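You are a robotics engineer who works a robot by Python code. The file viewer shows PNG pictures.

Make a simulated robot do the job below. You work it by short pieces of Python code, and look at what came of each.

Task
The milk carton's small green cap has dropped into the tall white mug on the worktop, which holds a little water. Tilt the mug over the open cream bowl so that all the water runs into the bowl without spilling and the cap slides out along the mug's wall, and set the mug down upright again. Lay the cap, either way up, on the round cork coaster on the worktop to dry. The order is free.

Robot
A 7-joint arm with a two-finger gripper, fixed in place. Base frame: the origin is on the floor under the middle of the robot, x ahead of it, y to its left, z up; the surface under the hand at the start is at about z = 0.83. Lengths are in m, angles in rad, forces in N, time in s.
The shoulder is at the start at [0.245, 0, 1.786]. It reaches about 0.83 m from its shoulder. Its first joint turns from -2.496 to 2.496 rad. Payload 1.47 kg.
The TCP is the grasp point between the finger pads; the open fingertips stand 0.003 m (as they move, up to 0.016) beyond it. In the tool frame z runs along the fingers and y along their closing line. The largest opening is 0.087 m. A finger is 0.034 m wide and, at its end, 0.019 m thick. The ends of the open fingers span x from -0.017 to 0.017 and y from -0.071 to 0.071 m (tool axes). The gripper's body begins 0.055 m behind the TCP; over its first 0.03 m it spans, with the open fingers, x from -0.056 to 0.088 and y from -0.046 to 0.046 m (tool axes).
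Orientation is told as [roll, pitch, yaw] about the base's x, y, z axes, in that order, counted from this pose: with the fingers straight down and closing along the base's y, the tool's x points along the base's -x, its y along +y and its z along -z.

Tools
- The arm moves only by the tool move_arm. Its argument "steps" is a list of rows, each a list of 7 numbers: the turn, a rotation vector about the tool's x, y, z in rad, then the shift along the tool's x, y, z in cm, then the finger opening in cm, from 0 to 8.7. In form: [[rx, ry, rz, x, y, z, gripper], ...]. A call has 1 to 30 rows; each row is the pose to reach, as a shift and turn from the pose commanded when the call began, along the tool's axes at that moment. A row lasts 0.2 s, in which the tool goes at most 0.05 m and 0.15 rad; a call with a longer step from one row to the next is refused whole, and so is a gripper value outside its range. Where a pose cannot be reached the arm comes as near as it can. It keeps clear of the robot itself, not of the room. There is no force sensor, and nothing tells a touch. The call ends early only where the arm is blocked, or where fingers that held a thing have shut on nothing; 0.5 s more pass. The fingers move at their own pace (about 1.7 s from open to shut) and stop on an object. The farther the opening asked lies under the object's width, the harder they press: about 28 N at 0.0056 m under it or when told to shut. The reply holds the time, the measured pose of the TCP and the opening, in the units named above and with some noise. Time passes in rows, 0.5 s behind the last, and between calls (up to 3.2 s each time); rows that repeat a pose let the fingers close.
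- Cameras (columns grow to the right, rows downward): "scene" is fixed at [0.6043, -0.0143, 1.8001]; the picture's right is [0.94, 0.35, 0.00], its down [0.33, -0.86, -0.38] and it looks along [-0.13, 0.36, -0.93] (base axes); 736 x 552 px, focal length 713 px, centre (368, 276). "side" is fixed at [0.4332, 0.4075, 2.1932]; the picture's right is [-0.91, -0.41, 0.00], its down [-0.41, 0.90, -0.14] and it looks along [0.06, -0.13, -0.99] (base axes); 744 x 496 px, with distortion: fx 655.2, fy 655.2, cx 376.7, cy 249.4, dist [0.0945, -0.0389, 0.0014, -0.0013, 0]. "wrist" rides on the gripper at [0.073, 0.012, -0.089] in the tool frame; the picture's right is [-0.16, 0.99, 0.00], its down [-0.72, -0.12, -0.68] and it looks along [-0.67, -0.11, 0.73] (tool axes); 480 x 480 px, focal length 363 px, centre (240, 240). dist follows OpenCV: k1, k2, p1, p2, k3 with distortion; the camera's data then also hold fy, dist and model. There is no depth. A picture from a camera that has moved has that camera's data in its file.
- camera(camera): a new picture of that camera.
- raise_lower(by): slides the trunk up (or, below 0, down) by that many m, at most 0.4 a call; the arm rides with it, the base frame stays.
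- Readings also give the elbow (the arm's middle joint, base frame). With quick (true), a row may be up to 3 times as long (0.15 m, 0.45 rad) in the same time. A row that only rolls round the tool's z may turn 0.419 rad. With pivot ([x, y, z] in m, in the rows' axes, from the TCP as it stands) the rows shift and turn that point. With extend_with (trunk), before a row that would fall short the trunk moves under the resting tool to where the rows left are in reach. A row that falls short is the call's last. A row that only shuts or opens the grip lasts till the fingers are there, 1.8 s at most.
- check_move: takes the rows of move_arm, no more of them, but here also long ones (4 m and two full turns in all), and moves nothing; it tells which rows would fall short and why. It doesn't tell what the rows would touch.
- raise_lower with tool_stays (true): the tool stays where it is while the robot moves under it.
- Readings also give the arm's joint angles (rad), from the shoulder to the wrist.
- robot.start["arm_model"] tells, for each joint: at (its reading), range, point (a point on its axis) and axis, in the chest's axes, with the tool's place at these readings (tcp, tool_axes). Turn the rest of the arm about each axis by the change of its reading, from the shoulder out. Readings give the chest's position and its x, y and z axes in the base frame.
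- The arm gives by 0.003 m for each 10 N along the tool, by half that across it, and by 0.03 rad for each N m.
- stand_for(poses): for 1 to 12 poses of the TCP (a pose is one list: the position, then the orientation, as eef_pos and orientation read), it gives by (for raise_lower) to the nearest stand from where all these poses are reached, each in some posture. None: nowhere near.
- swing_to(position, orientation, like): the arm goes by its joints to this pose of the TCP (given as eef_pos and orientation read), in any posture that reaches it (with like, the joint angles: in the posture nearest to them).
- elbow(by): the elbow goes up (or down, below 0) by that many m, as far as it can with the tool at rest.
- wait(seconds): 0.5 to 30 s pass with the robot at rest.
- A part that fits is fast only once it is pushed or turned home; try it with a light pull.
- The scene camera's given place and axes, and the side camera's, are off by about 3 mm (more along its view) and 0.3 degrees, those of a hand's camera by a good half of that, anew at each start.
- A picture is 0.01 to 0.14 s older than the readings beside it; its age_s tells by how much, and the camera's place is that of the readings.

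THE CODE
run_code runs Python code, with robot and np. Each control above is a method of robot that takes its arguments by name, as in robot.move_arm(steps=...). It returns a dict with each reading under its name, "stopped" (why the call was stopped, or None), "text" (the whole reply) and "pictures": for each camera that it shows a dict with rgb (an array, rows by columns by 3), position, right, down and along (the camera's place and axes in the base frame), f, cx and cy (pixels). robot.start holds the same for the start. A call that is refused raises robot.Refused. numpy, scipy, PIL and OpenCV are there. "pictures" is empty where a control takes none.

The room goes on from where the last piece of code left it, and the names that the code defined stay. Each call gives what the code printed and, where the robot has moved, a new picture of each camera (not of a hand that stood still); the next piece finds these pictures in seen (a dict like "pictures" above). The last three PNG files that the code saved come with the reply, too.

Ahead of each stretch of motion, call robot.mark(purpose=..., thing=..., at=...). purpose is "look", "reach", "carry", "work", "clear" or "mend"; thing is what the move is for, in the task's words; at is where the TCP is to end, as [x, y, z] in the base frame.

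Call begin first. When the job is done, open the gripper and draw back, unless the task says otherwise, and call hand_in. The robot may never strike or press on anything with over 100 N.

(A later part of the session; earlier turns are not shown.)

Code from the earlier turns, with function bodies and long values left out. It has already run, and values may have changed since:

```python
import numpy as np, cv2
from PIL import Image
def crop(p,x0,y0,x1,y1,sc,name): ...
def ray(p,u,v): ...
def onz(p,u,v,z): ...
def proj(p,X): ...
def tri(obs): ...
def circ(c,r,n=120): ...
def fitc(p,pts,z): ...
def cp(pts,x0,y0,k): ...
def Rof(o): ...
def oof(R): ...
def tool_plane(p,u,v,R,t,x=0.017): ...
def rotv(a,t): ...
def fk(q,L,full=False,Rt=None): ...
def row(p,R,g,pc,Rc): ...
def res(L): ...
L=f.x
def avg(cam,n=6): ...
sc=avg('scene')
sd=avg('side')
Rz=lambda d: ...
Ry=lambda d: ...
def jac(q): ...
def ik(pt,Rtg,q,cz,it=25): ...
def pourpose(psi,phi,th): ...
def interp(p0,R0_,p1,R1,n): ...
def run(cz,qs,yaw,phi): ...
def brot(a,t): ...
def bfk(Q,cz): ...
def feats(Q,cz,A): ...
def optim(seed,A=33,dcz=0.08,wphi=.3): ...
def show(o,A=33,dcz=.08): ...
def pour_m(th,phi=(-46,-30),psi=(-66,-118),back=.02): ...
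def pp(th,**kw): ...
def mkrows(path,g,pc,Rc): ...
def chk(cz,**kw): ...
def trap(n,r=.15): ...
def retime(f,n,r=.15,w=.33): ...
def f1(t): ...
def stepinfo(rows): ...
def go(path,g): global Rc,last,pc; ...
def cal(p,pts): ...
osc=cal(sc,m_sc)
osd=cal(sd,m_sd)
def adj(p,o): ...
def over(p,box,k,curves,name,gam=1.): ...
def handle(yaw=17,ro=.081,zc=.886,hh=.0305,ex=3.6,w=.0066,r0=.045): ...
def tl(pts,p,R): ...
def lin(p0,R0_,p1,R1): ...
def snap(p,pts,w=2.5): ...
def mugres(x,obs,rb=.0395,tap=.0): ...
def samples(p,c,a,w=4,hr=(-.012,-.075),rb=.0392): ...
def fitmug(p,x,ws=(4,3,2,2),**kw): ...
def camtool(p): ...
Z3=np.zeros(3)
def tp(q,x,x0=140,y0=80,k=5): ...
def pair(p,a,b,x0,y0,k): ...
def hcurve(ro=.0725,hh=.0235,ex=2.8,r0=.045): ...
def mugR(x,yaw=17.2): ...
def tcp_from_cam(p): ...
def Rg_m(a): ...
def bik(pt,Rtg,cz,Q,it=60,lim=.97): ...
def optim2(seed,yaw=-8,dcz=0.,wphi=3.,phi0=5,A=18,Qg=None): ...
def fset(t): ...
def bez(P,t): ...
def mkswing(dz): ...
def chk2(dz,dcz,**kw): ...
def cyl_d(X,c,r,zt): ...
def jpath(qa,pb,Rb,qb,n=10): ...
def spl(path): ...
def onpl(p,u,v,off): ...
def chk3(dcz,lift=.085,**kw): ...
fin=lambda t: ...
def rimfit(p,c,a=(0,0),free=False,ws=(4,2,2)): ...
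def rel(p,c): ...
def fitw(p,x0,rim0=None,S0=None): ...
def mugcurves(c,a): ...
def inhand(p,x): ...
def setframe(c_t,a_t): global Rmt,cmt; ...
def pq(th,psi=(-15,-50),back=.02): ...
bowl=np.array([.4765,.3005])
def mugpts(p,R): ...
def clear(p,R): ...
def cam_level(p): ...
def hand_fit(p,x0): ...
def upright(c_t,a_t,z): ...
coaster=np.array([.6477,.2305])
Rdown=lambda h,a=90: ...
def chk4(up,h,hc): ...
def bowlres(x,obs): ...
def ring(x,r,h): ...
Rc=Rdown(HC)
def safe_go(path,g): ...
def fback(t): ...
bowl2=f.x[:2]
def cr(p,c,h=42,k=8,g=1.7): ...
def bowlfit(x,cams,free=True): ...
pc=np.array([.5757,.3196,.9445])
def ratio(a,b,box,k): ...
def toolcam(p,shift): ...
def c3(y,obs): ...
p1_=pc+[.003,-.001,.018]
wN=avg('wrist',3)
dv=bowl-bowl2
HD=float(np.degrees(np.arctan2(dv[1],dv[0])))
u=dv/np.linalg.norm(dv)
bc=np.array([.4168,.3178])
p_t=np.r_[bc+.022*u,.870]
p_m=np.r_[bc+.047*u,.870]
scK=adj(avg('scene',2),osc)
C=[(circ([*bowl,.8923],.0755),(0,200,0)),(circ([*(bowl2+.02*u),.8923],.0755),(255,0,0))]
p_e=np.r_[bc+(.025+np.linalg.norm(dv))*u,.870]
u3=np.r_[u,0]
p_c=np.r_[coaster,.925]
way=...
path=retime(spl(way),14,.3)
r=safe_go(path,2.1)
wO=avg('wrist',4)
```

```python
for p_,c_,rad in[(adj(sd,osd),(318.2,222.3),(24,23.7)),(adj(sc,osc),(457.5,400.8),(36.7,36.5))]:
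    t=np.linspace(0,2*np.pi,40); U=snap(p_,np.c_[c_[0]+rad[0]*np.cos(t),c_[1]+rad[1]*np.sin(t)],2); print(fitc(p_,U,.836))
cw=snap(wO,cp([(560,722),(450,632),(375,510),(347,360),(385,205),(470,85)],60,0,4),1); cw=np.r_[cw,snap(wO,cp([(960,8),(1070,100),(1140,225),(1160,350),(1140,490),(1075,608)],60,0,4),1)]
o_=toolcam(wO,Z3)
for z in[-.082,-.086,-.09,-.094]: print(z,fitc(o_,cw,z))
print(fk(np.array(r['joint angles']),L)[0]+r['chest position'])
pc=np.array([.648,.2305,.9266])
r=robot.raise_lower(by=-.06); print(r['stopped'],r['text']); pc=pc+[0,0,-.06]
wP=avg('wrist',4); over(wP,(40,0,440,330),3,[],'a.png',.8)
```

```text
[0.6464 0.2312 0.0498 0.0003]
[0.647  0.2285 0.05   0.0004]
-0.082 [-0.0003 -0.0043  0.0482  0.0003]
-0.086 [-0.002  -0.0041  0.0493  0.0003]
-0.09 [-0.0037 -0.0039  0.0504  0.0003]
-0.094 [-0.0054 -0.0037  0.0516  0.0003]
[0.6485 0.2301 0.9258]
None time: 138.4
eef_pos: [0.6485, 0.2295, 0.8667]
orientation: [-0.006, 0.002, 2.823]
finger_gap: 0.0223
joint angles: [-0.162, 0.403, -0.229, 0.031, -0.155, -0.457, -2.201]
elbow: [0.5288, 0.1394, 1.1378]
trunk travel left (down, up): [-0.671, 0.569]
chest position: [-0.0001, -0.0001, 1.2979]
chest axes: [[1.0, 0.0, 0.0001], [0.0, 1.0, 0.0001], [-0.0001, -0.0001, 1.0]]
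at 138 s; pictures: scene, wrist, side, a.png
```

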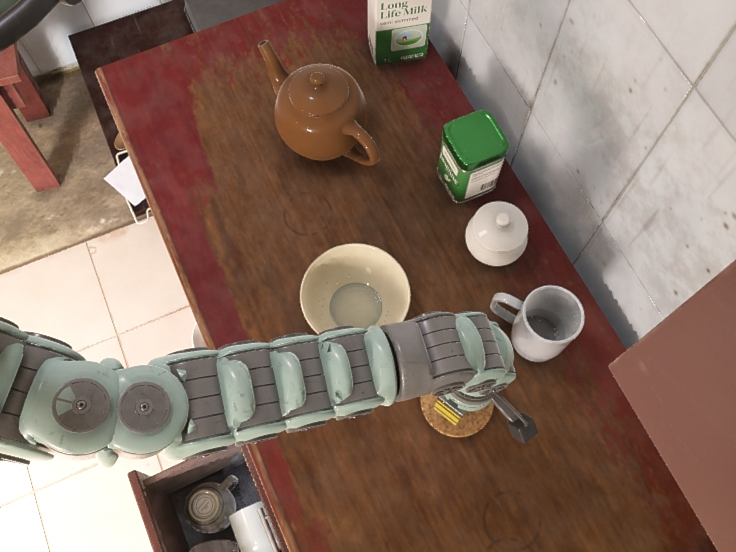

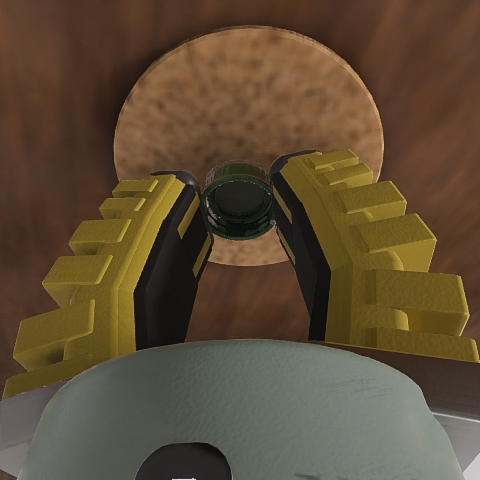

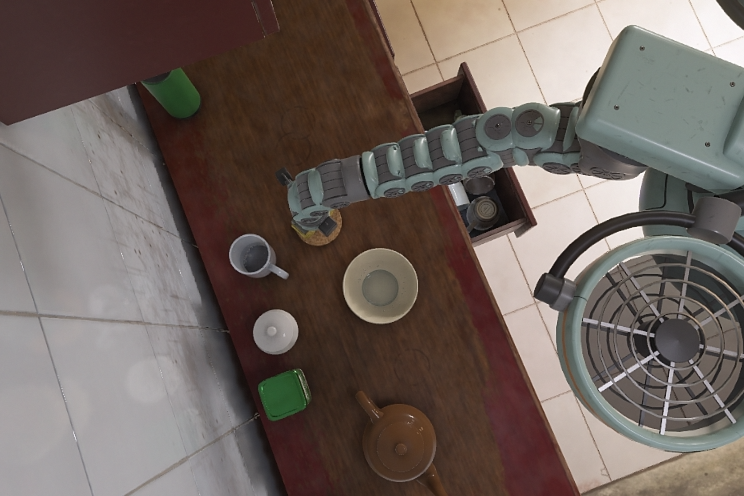

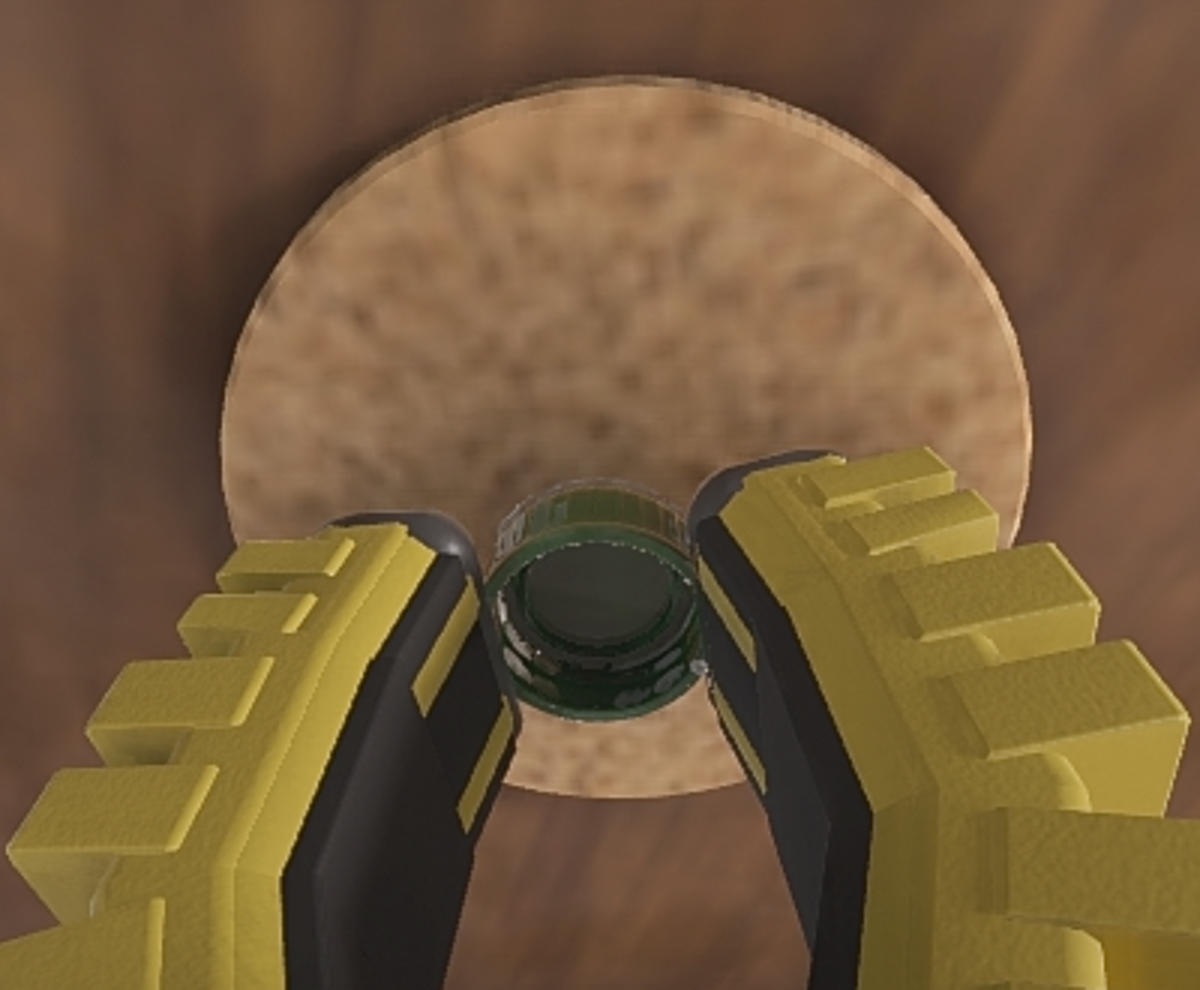

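```python
print(r['text'][:900])
print(pc, Rc)
path=retime(lin(pc,Rc,pc+np.array([0,0,-.0095]),Rc),4,.35)
print([np.round(p[0],4) for p in path])
```

```text
time: 138.4
eef_pos: [0.6485, 0.2295, 0.8667]
orientation: [-0.006, 0.002, 2.823]
finger_gap: 0.0223
joint angles: [-0.162, 0.403, -0.229, 0.031, -0.155, -0.457, -2.201]
elbow: [0.5288, 0.1394, 1.1378]
trunk travel left (down, up): [-0.671, 0.569]
chest position: [-0.0001, -0.0001, 1.2979]
chest axes: [[1.0, 0.0, 0.0001], [0.0, 1.0, 0.0001], [-0.0001, -0.0001, 1.0]]
[0.648  0.2305 0.8666] [[ 0.9496 -0.3135  0.    ]
 [-0.3135 -0.9496 -0.    ]
 [ 0.      0.     -1.    ]]
[array([0.648 , 0.2305, 0.8654]), array([0.648 , 0.2305, 0.8619]), array([0.648 , 0.2305, 0.8584]), array([0.648 , 0.2305, 0.8571])]
at 138 s; pictures: none, as the robot has not moved
```

```python
t_=robot.check_move(steps=mkrows(path,2.1,pc,Rc))['text']; print(t_)
if t_.startswith('every'):
    robot.mark(purpose='carry',thing='small green cap',at=[float(x) for x in path[-1][0]])
    r=safe_go(path,2.1)
```

```text
every row is in reach
time: 139.6
eef_pos: [0.6496, 0.2304, 0.8565]
orientation: [-0.008, 0.001, 2.823]
finger_gap: 0.0223
joint angles: [-0.237, 0.408, -0.18, 0.016, -0.117, -0.436, -2.217]
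elbow: [0.5275, 0.1467, 1.1375]
joints allow a turn about the tool's z of: [5.411, -0.698]
trunk travel left (down, up): [-0.671, 0.569]
chest position: [-0.0002, -0.0001, 1.2979]
chest axes: [[1.0, -0.0001, 0.0001], [0.0001, 1.0, 0.0002], [-0.0001, -0.0002, 1.0]]
err [ 0.0016 -0.0001 -0.0006] [ 0.0073 -0.0035  0.0003]
at 140 s; pictures: scene, wrist, side
```

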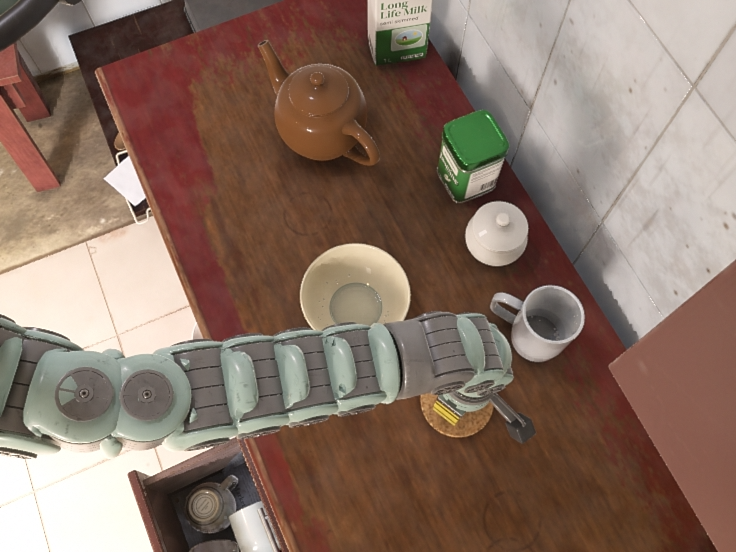

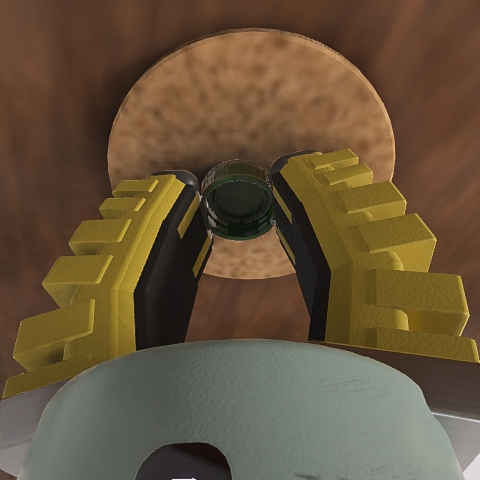

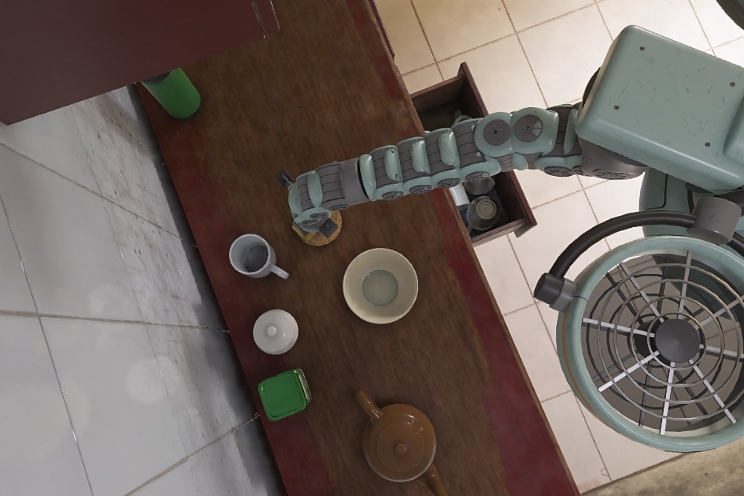

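```python
w_=avg('wrist',5)
pts=[(108,158),(113,120),(135,80),(180,47),(250,32),(320,45),(370,88),(395,150),(250,279),(225,278),(285,275)]
for z in (.835,.837,.838,.839,.841):
    print(z,fitc(w_,pts,z))
c_=fitc(w_,pts,.838)
over(w_,(90,10,410,300),3,[(circ([c_[0],c_[1],.838],.05),(0,255,255))],'a.png',.7)
over(w_,(180,140,300,260),7,[],'b.png',.55)
```

```text
0.835 [0.6435 0.2313 0.0515 0.0003]
0.837 [0.6448 0.2307 0.0506 0.0003]
0.838 [0.6454 0.2304 0.0501 0.0003]
0.839 [0.646  0.2301 0.0497 0.0003]
0.841 [0.6473 0.2295 0.0487 0.0003]
at 140 s; pictures: a.png, b.png
```

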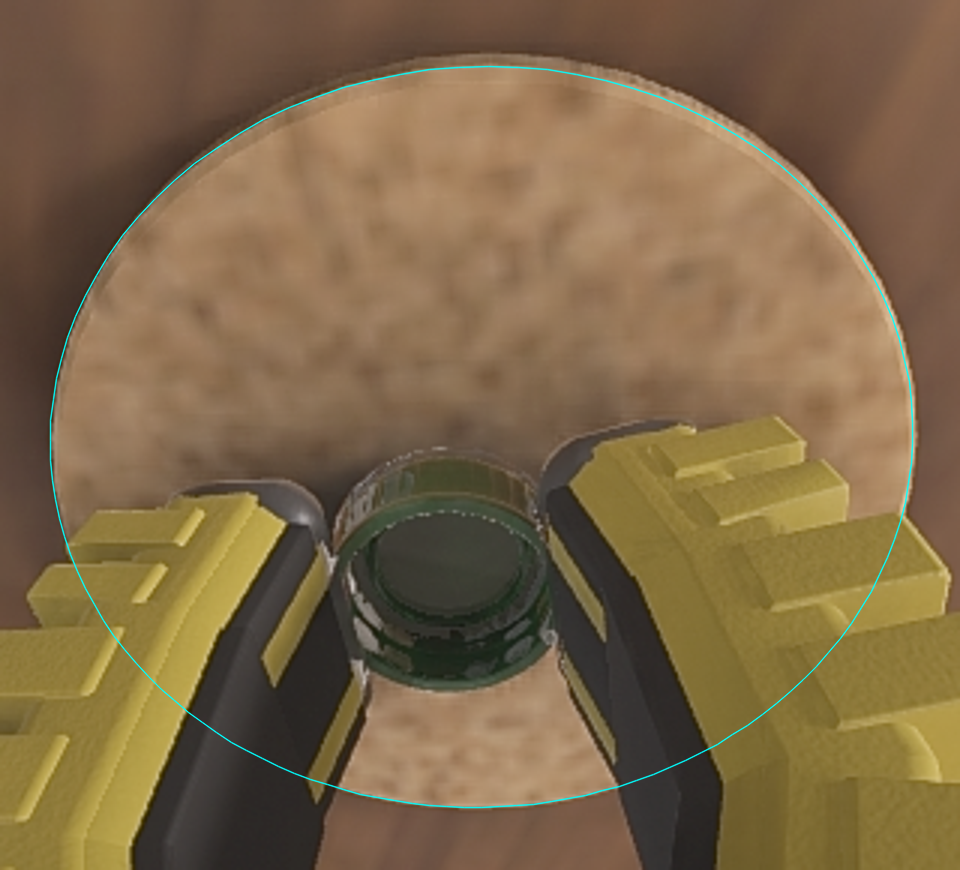

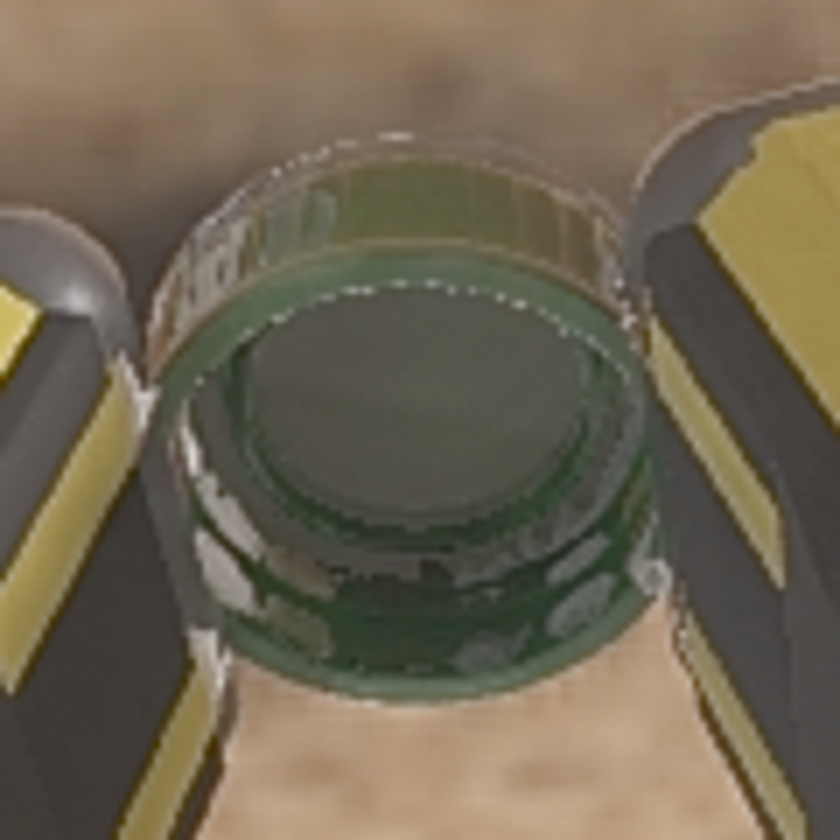

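```python
up_=retime(lin(pc,Rc,pc+np.array([0,0,.12]),Rc),7,.35)
path=[(pc.copy(),Rc.copy())]+up_
gs=[4.2]*len(path)
print(robot.check_move(steps=mkrows(path,gs,pc,Rc))['text'])
robot.mark(purpose='clear',thing='small green cap',at=[float(x) for x in path[-1][0]])
r=safe_go(path,gs)
```

```text
every row is in reach
time: 142.1
eef_pos: [0.6478, 0.2309, 0.9774]
orientation: [-0.01, 0.001, 2.823]
finger_gap: 0.044
joint angles: [0.218, 0.468, -0.492, 0.054, -0.138, -0.56, -2.082]
elbow: [0.5274, 0.1174, 1.2061]
joints allow a turn about the tool's z of: [5.236, -0.873]
trunk travel left (down, up): [-0.671, 0.569]
chest position: [-0.0009, -0.0005, 1.2948]
chest axes: [[1.0, 0.0, 0.0], [0.0, 1.0, 0.0], [0.0, 0.0, 1.0]]
err [-0.0002  0.0004  0.0003] [ 0.0092 -0.0041  0.0003]
at 142 s; pictures: scene, wrist, side
```

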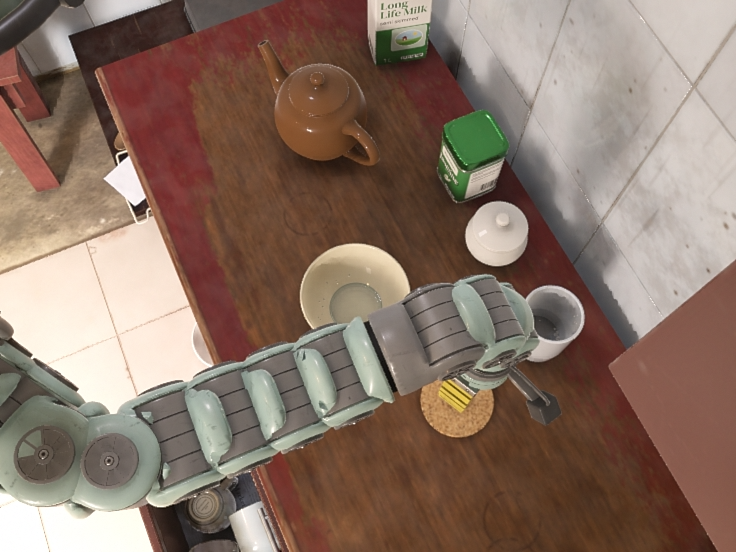

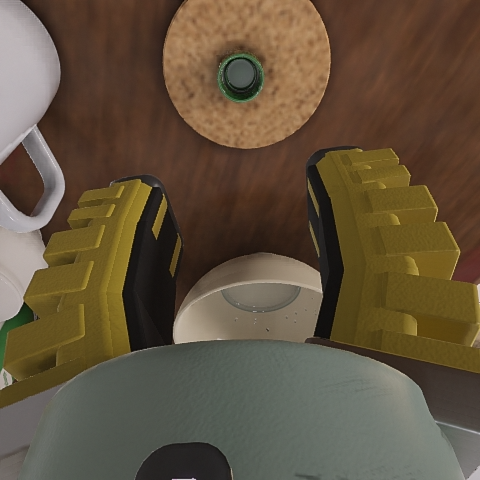

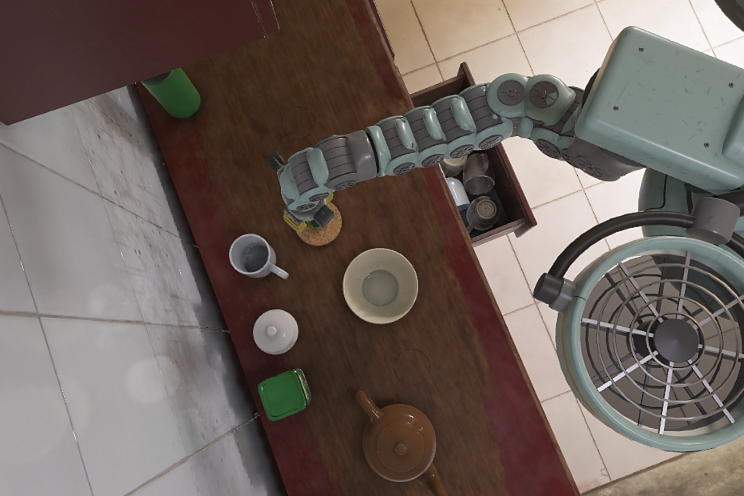

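```python
s_=avg('side',6); c2=avg('scene',6)
box=(200,160,540,496)
A=np.array(Image.fromarray(sd['rgb']).crop(box).resize((680,672),Image.BICUBIC))
B=np.array(Image.fromarray(s_['rgb']).crop(box).resize((680,672),Image.BICUBIC))
Image.fromarray(np.hstack([A,B,ratio(s_,sd,box,2)])).save('a.png')
box=(140,0,620,460)
A=np.array(Image.fromarray(sc['rgb']).crop(box)); B=np.array(Image.fromarray(c2['rgb']).crop(box))
Image.fromarray(np.hstack([A,B,ratio(c2,sc,box,1)])).save('b.png')
m1=np.array(Image.fromarray(s_['rgb']).crop((215,220,300,305)).resize((595,595),Image.BICUBIC))
m2=np.array(Image.fromarray(c2['rgb']).crop((505,278,590,363)).resize((595,595),Image.BICUBIC))
m3=np.array(Image.fromarray(s_['rgb']).crop((338,243,423,328)).resize((595,595),Image.BICUBIC))
Image.fromarray(np.hstack([m1,m2,m3])).save('c.png')
```

```text
at 142 s; pictures: b.png, c.png
```

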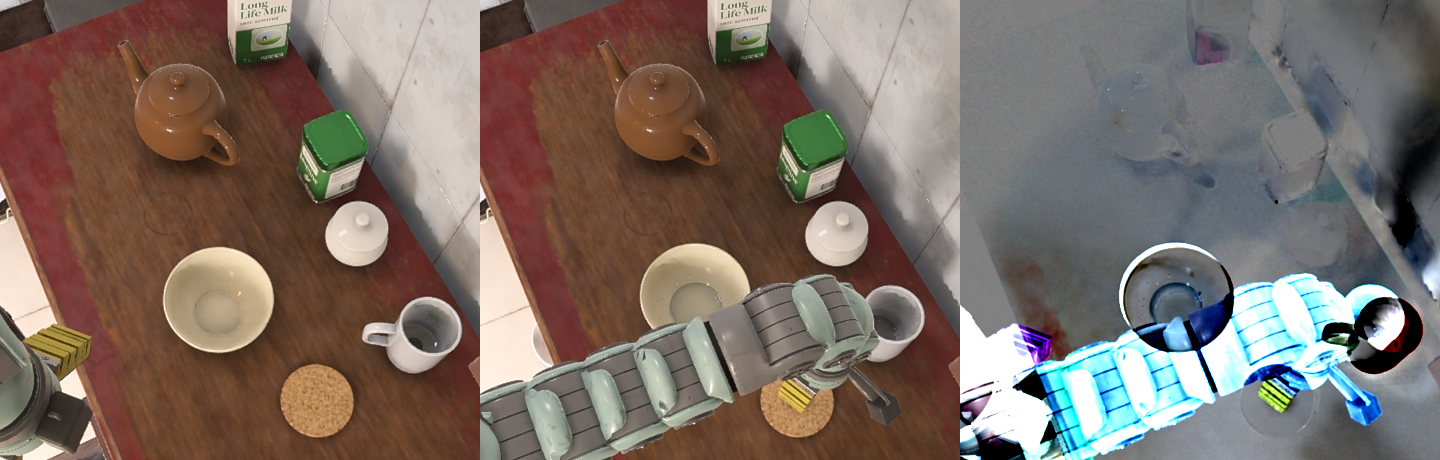

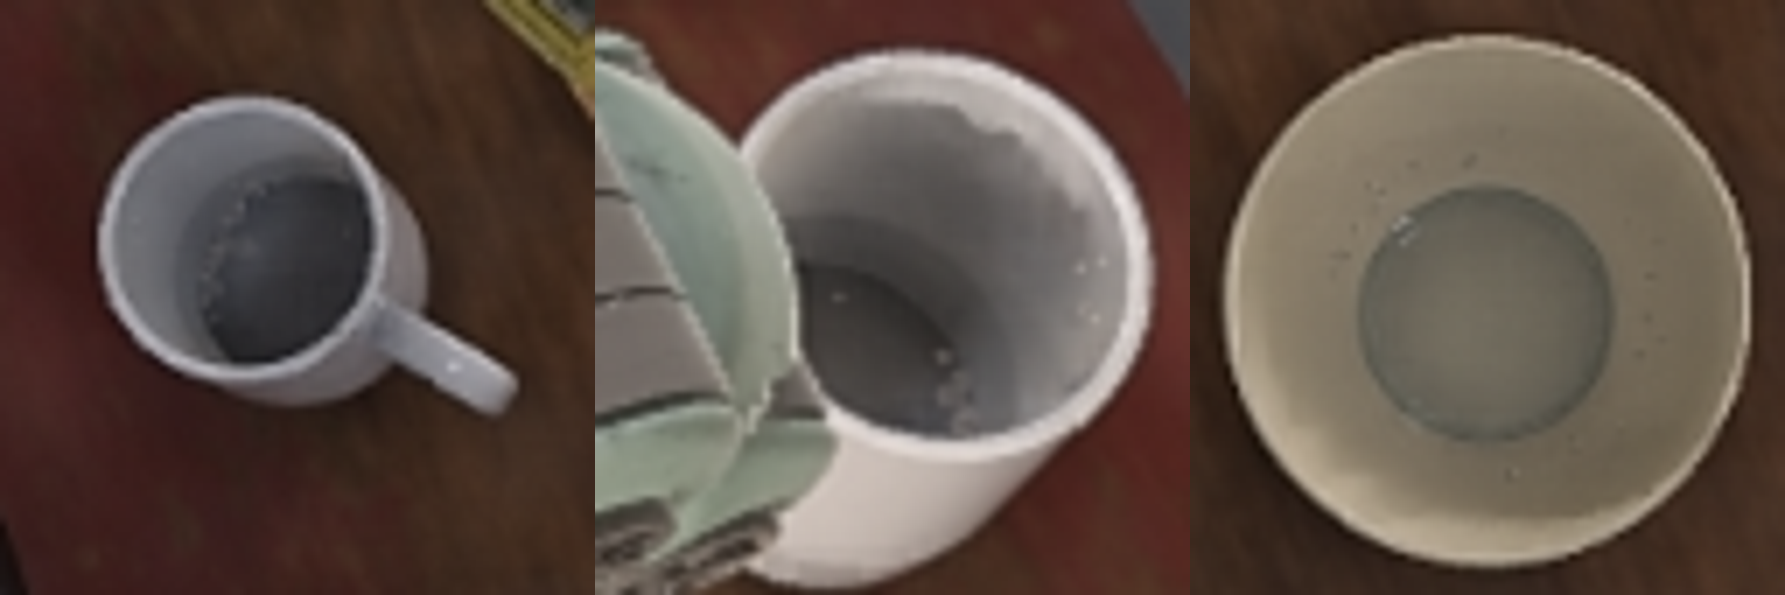

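```python
box=(200,160,540,496)
A=np.array(Image.fromarray(sd['rgb']).crop(box).resize((680,672),Image.BICUBIC))
B=np.array(Image.fromarray(s_['rgb']).crop(box).resize((680,672),Image.BICUBIC))
Image.fromarray(np.hstack([B,ratio(s_,sd,box,2)])).save('final_side.png')
Image.fromarray(A).save('start_side.png')
```

```text
at 142 s; pictures: final_side.png, start_side.png
```

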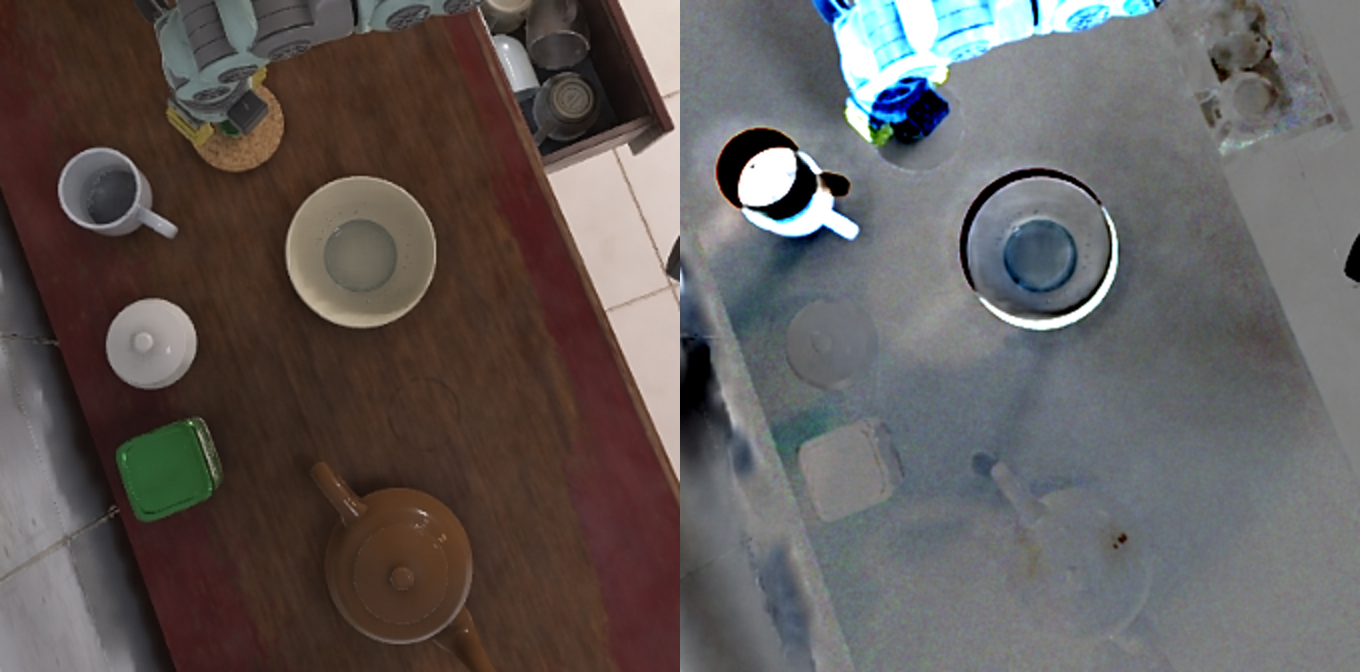

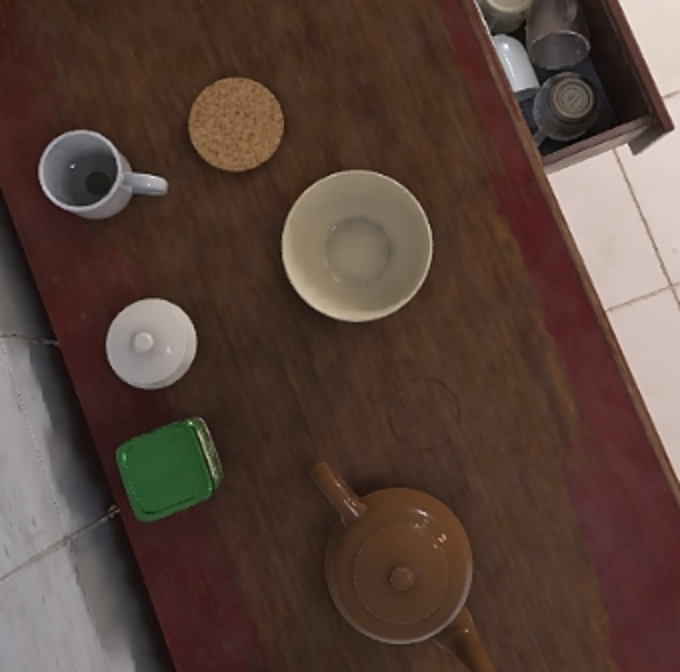

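Request:
hand_in()

```text
Handed in.
```

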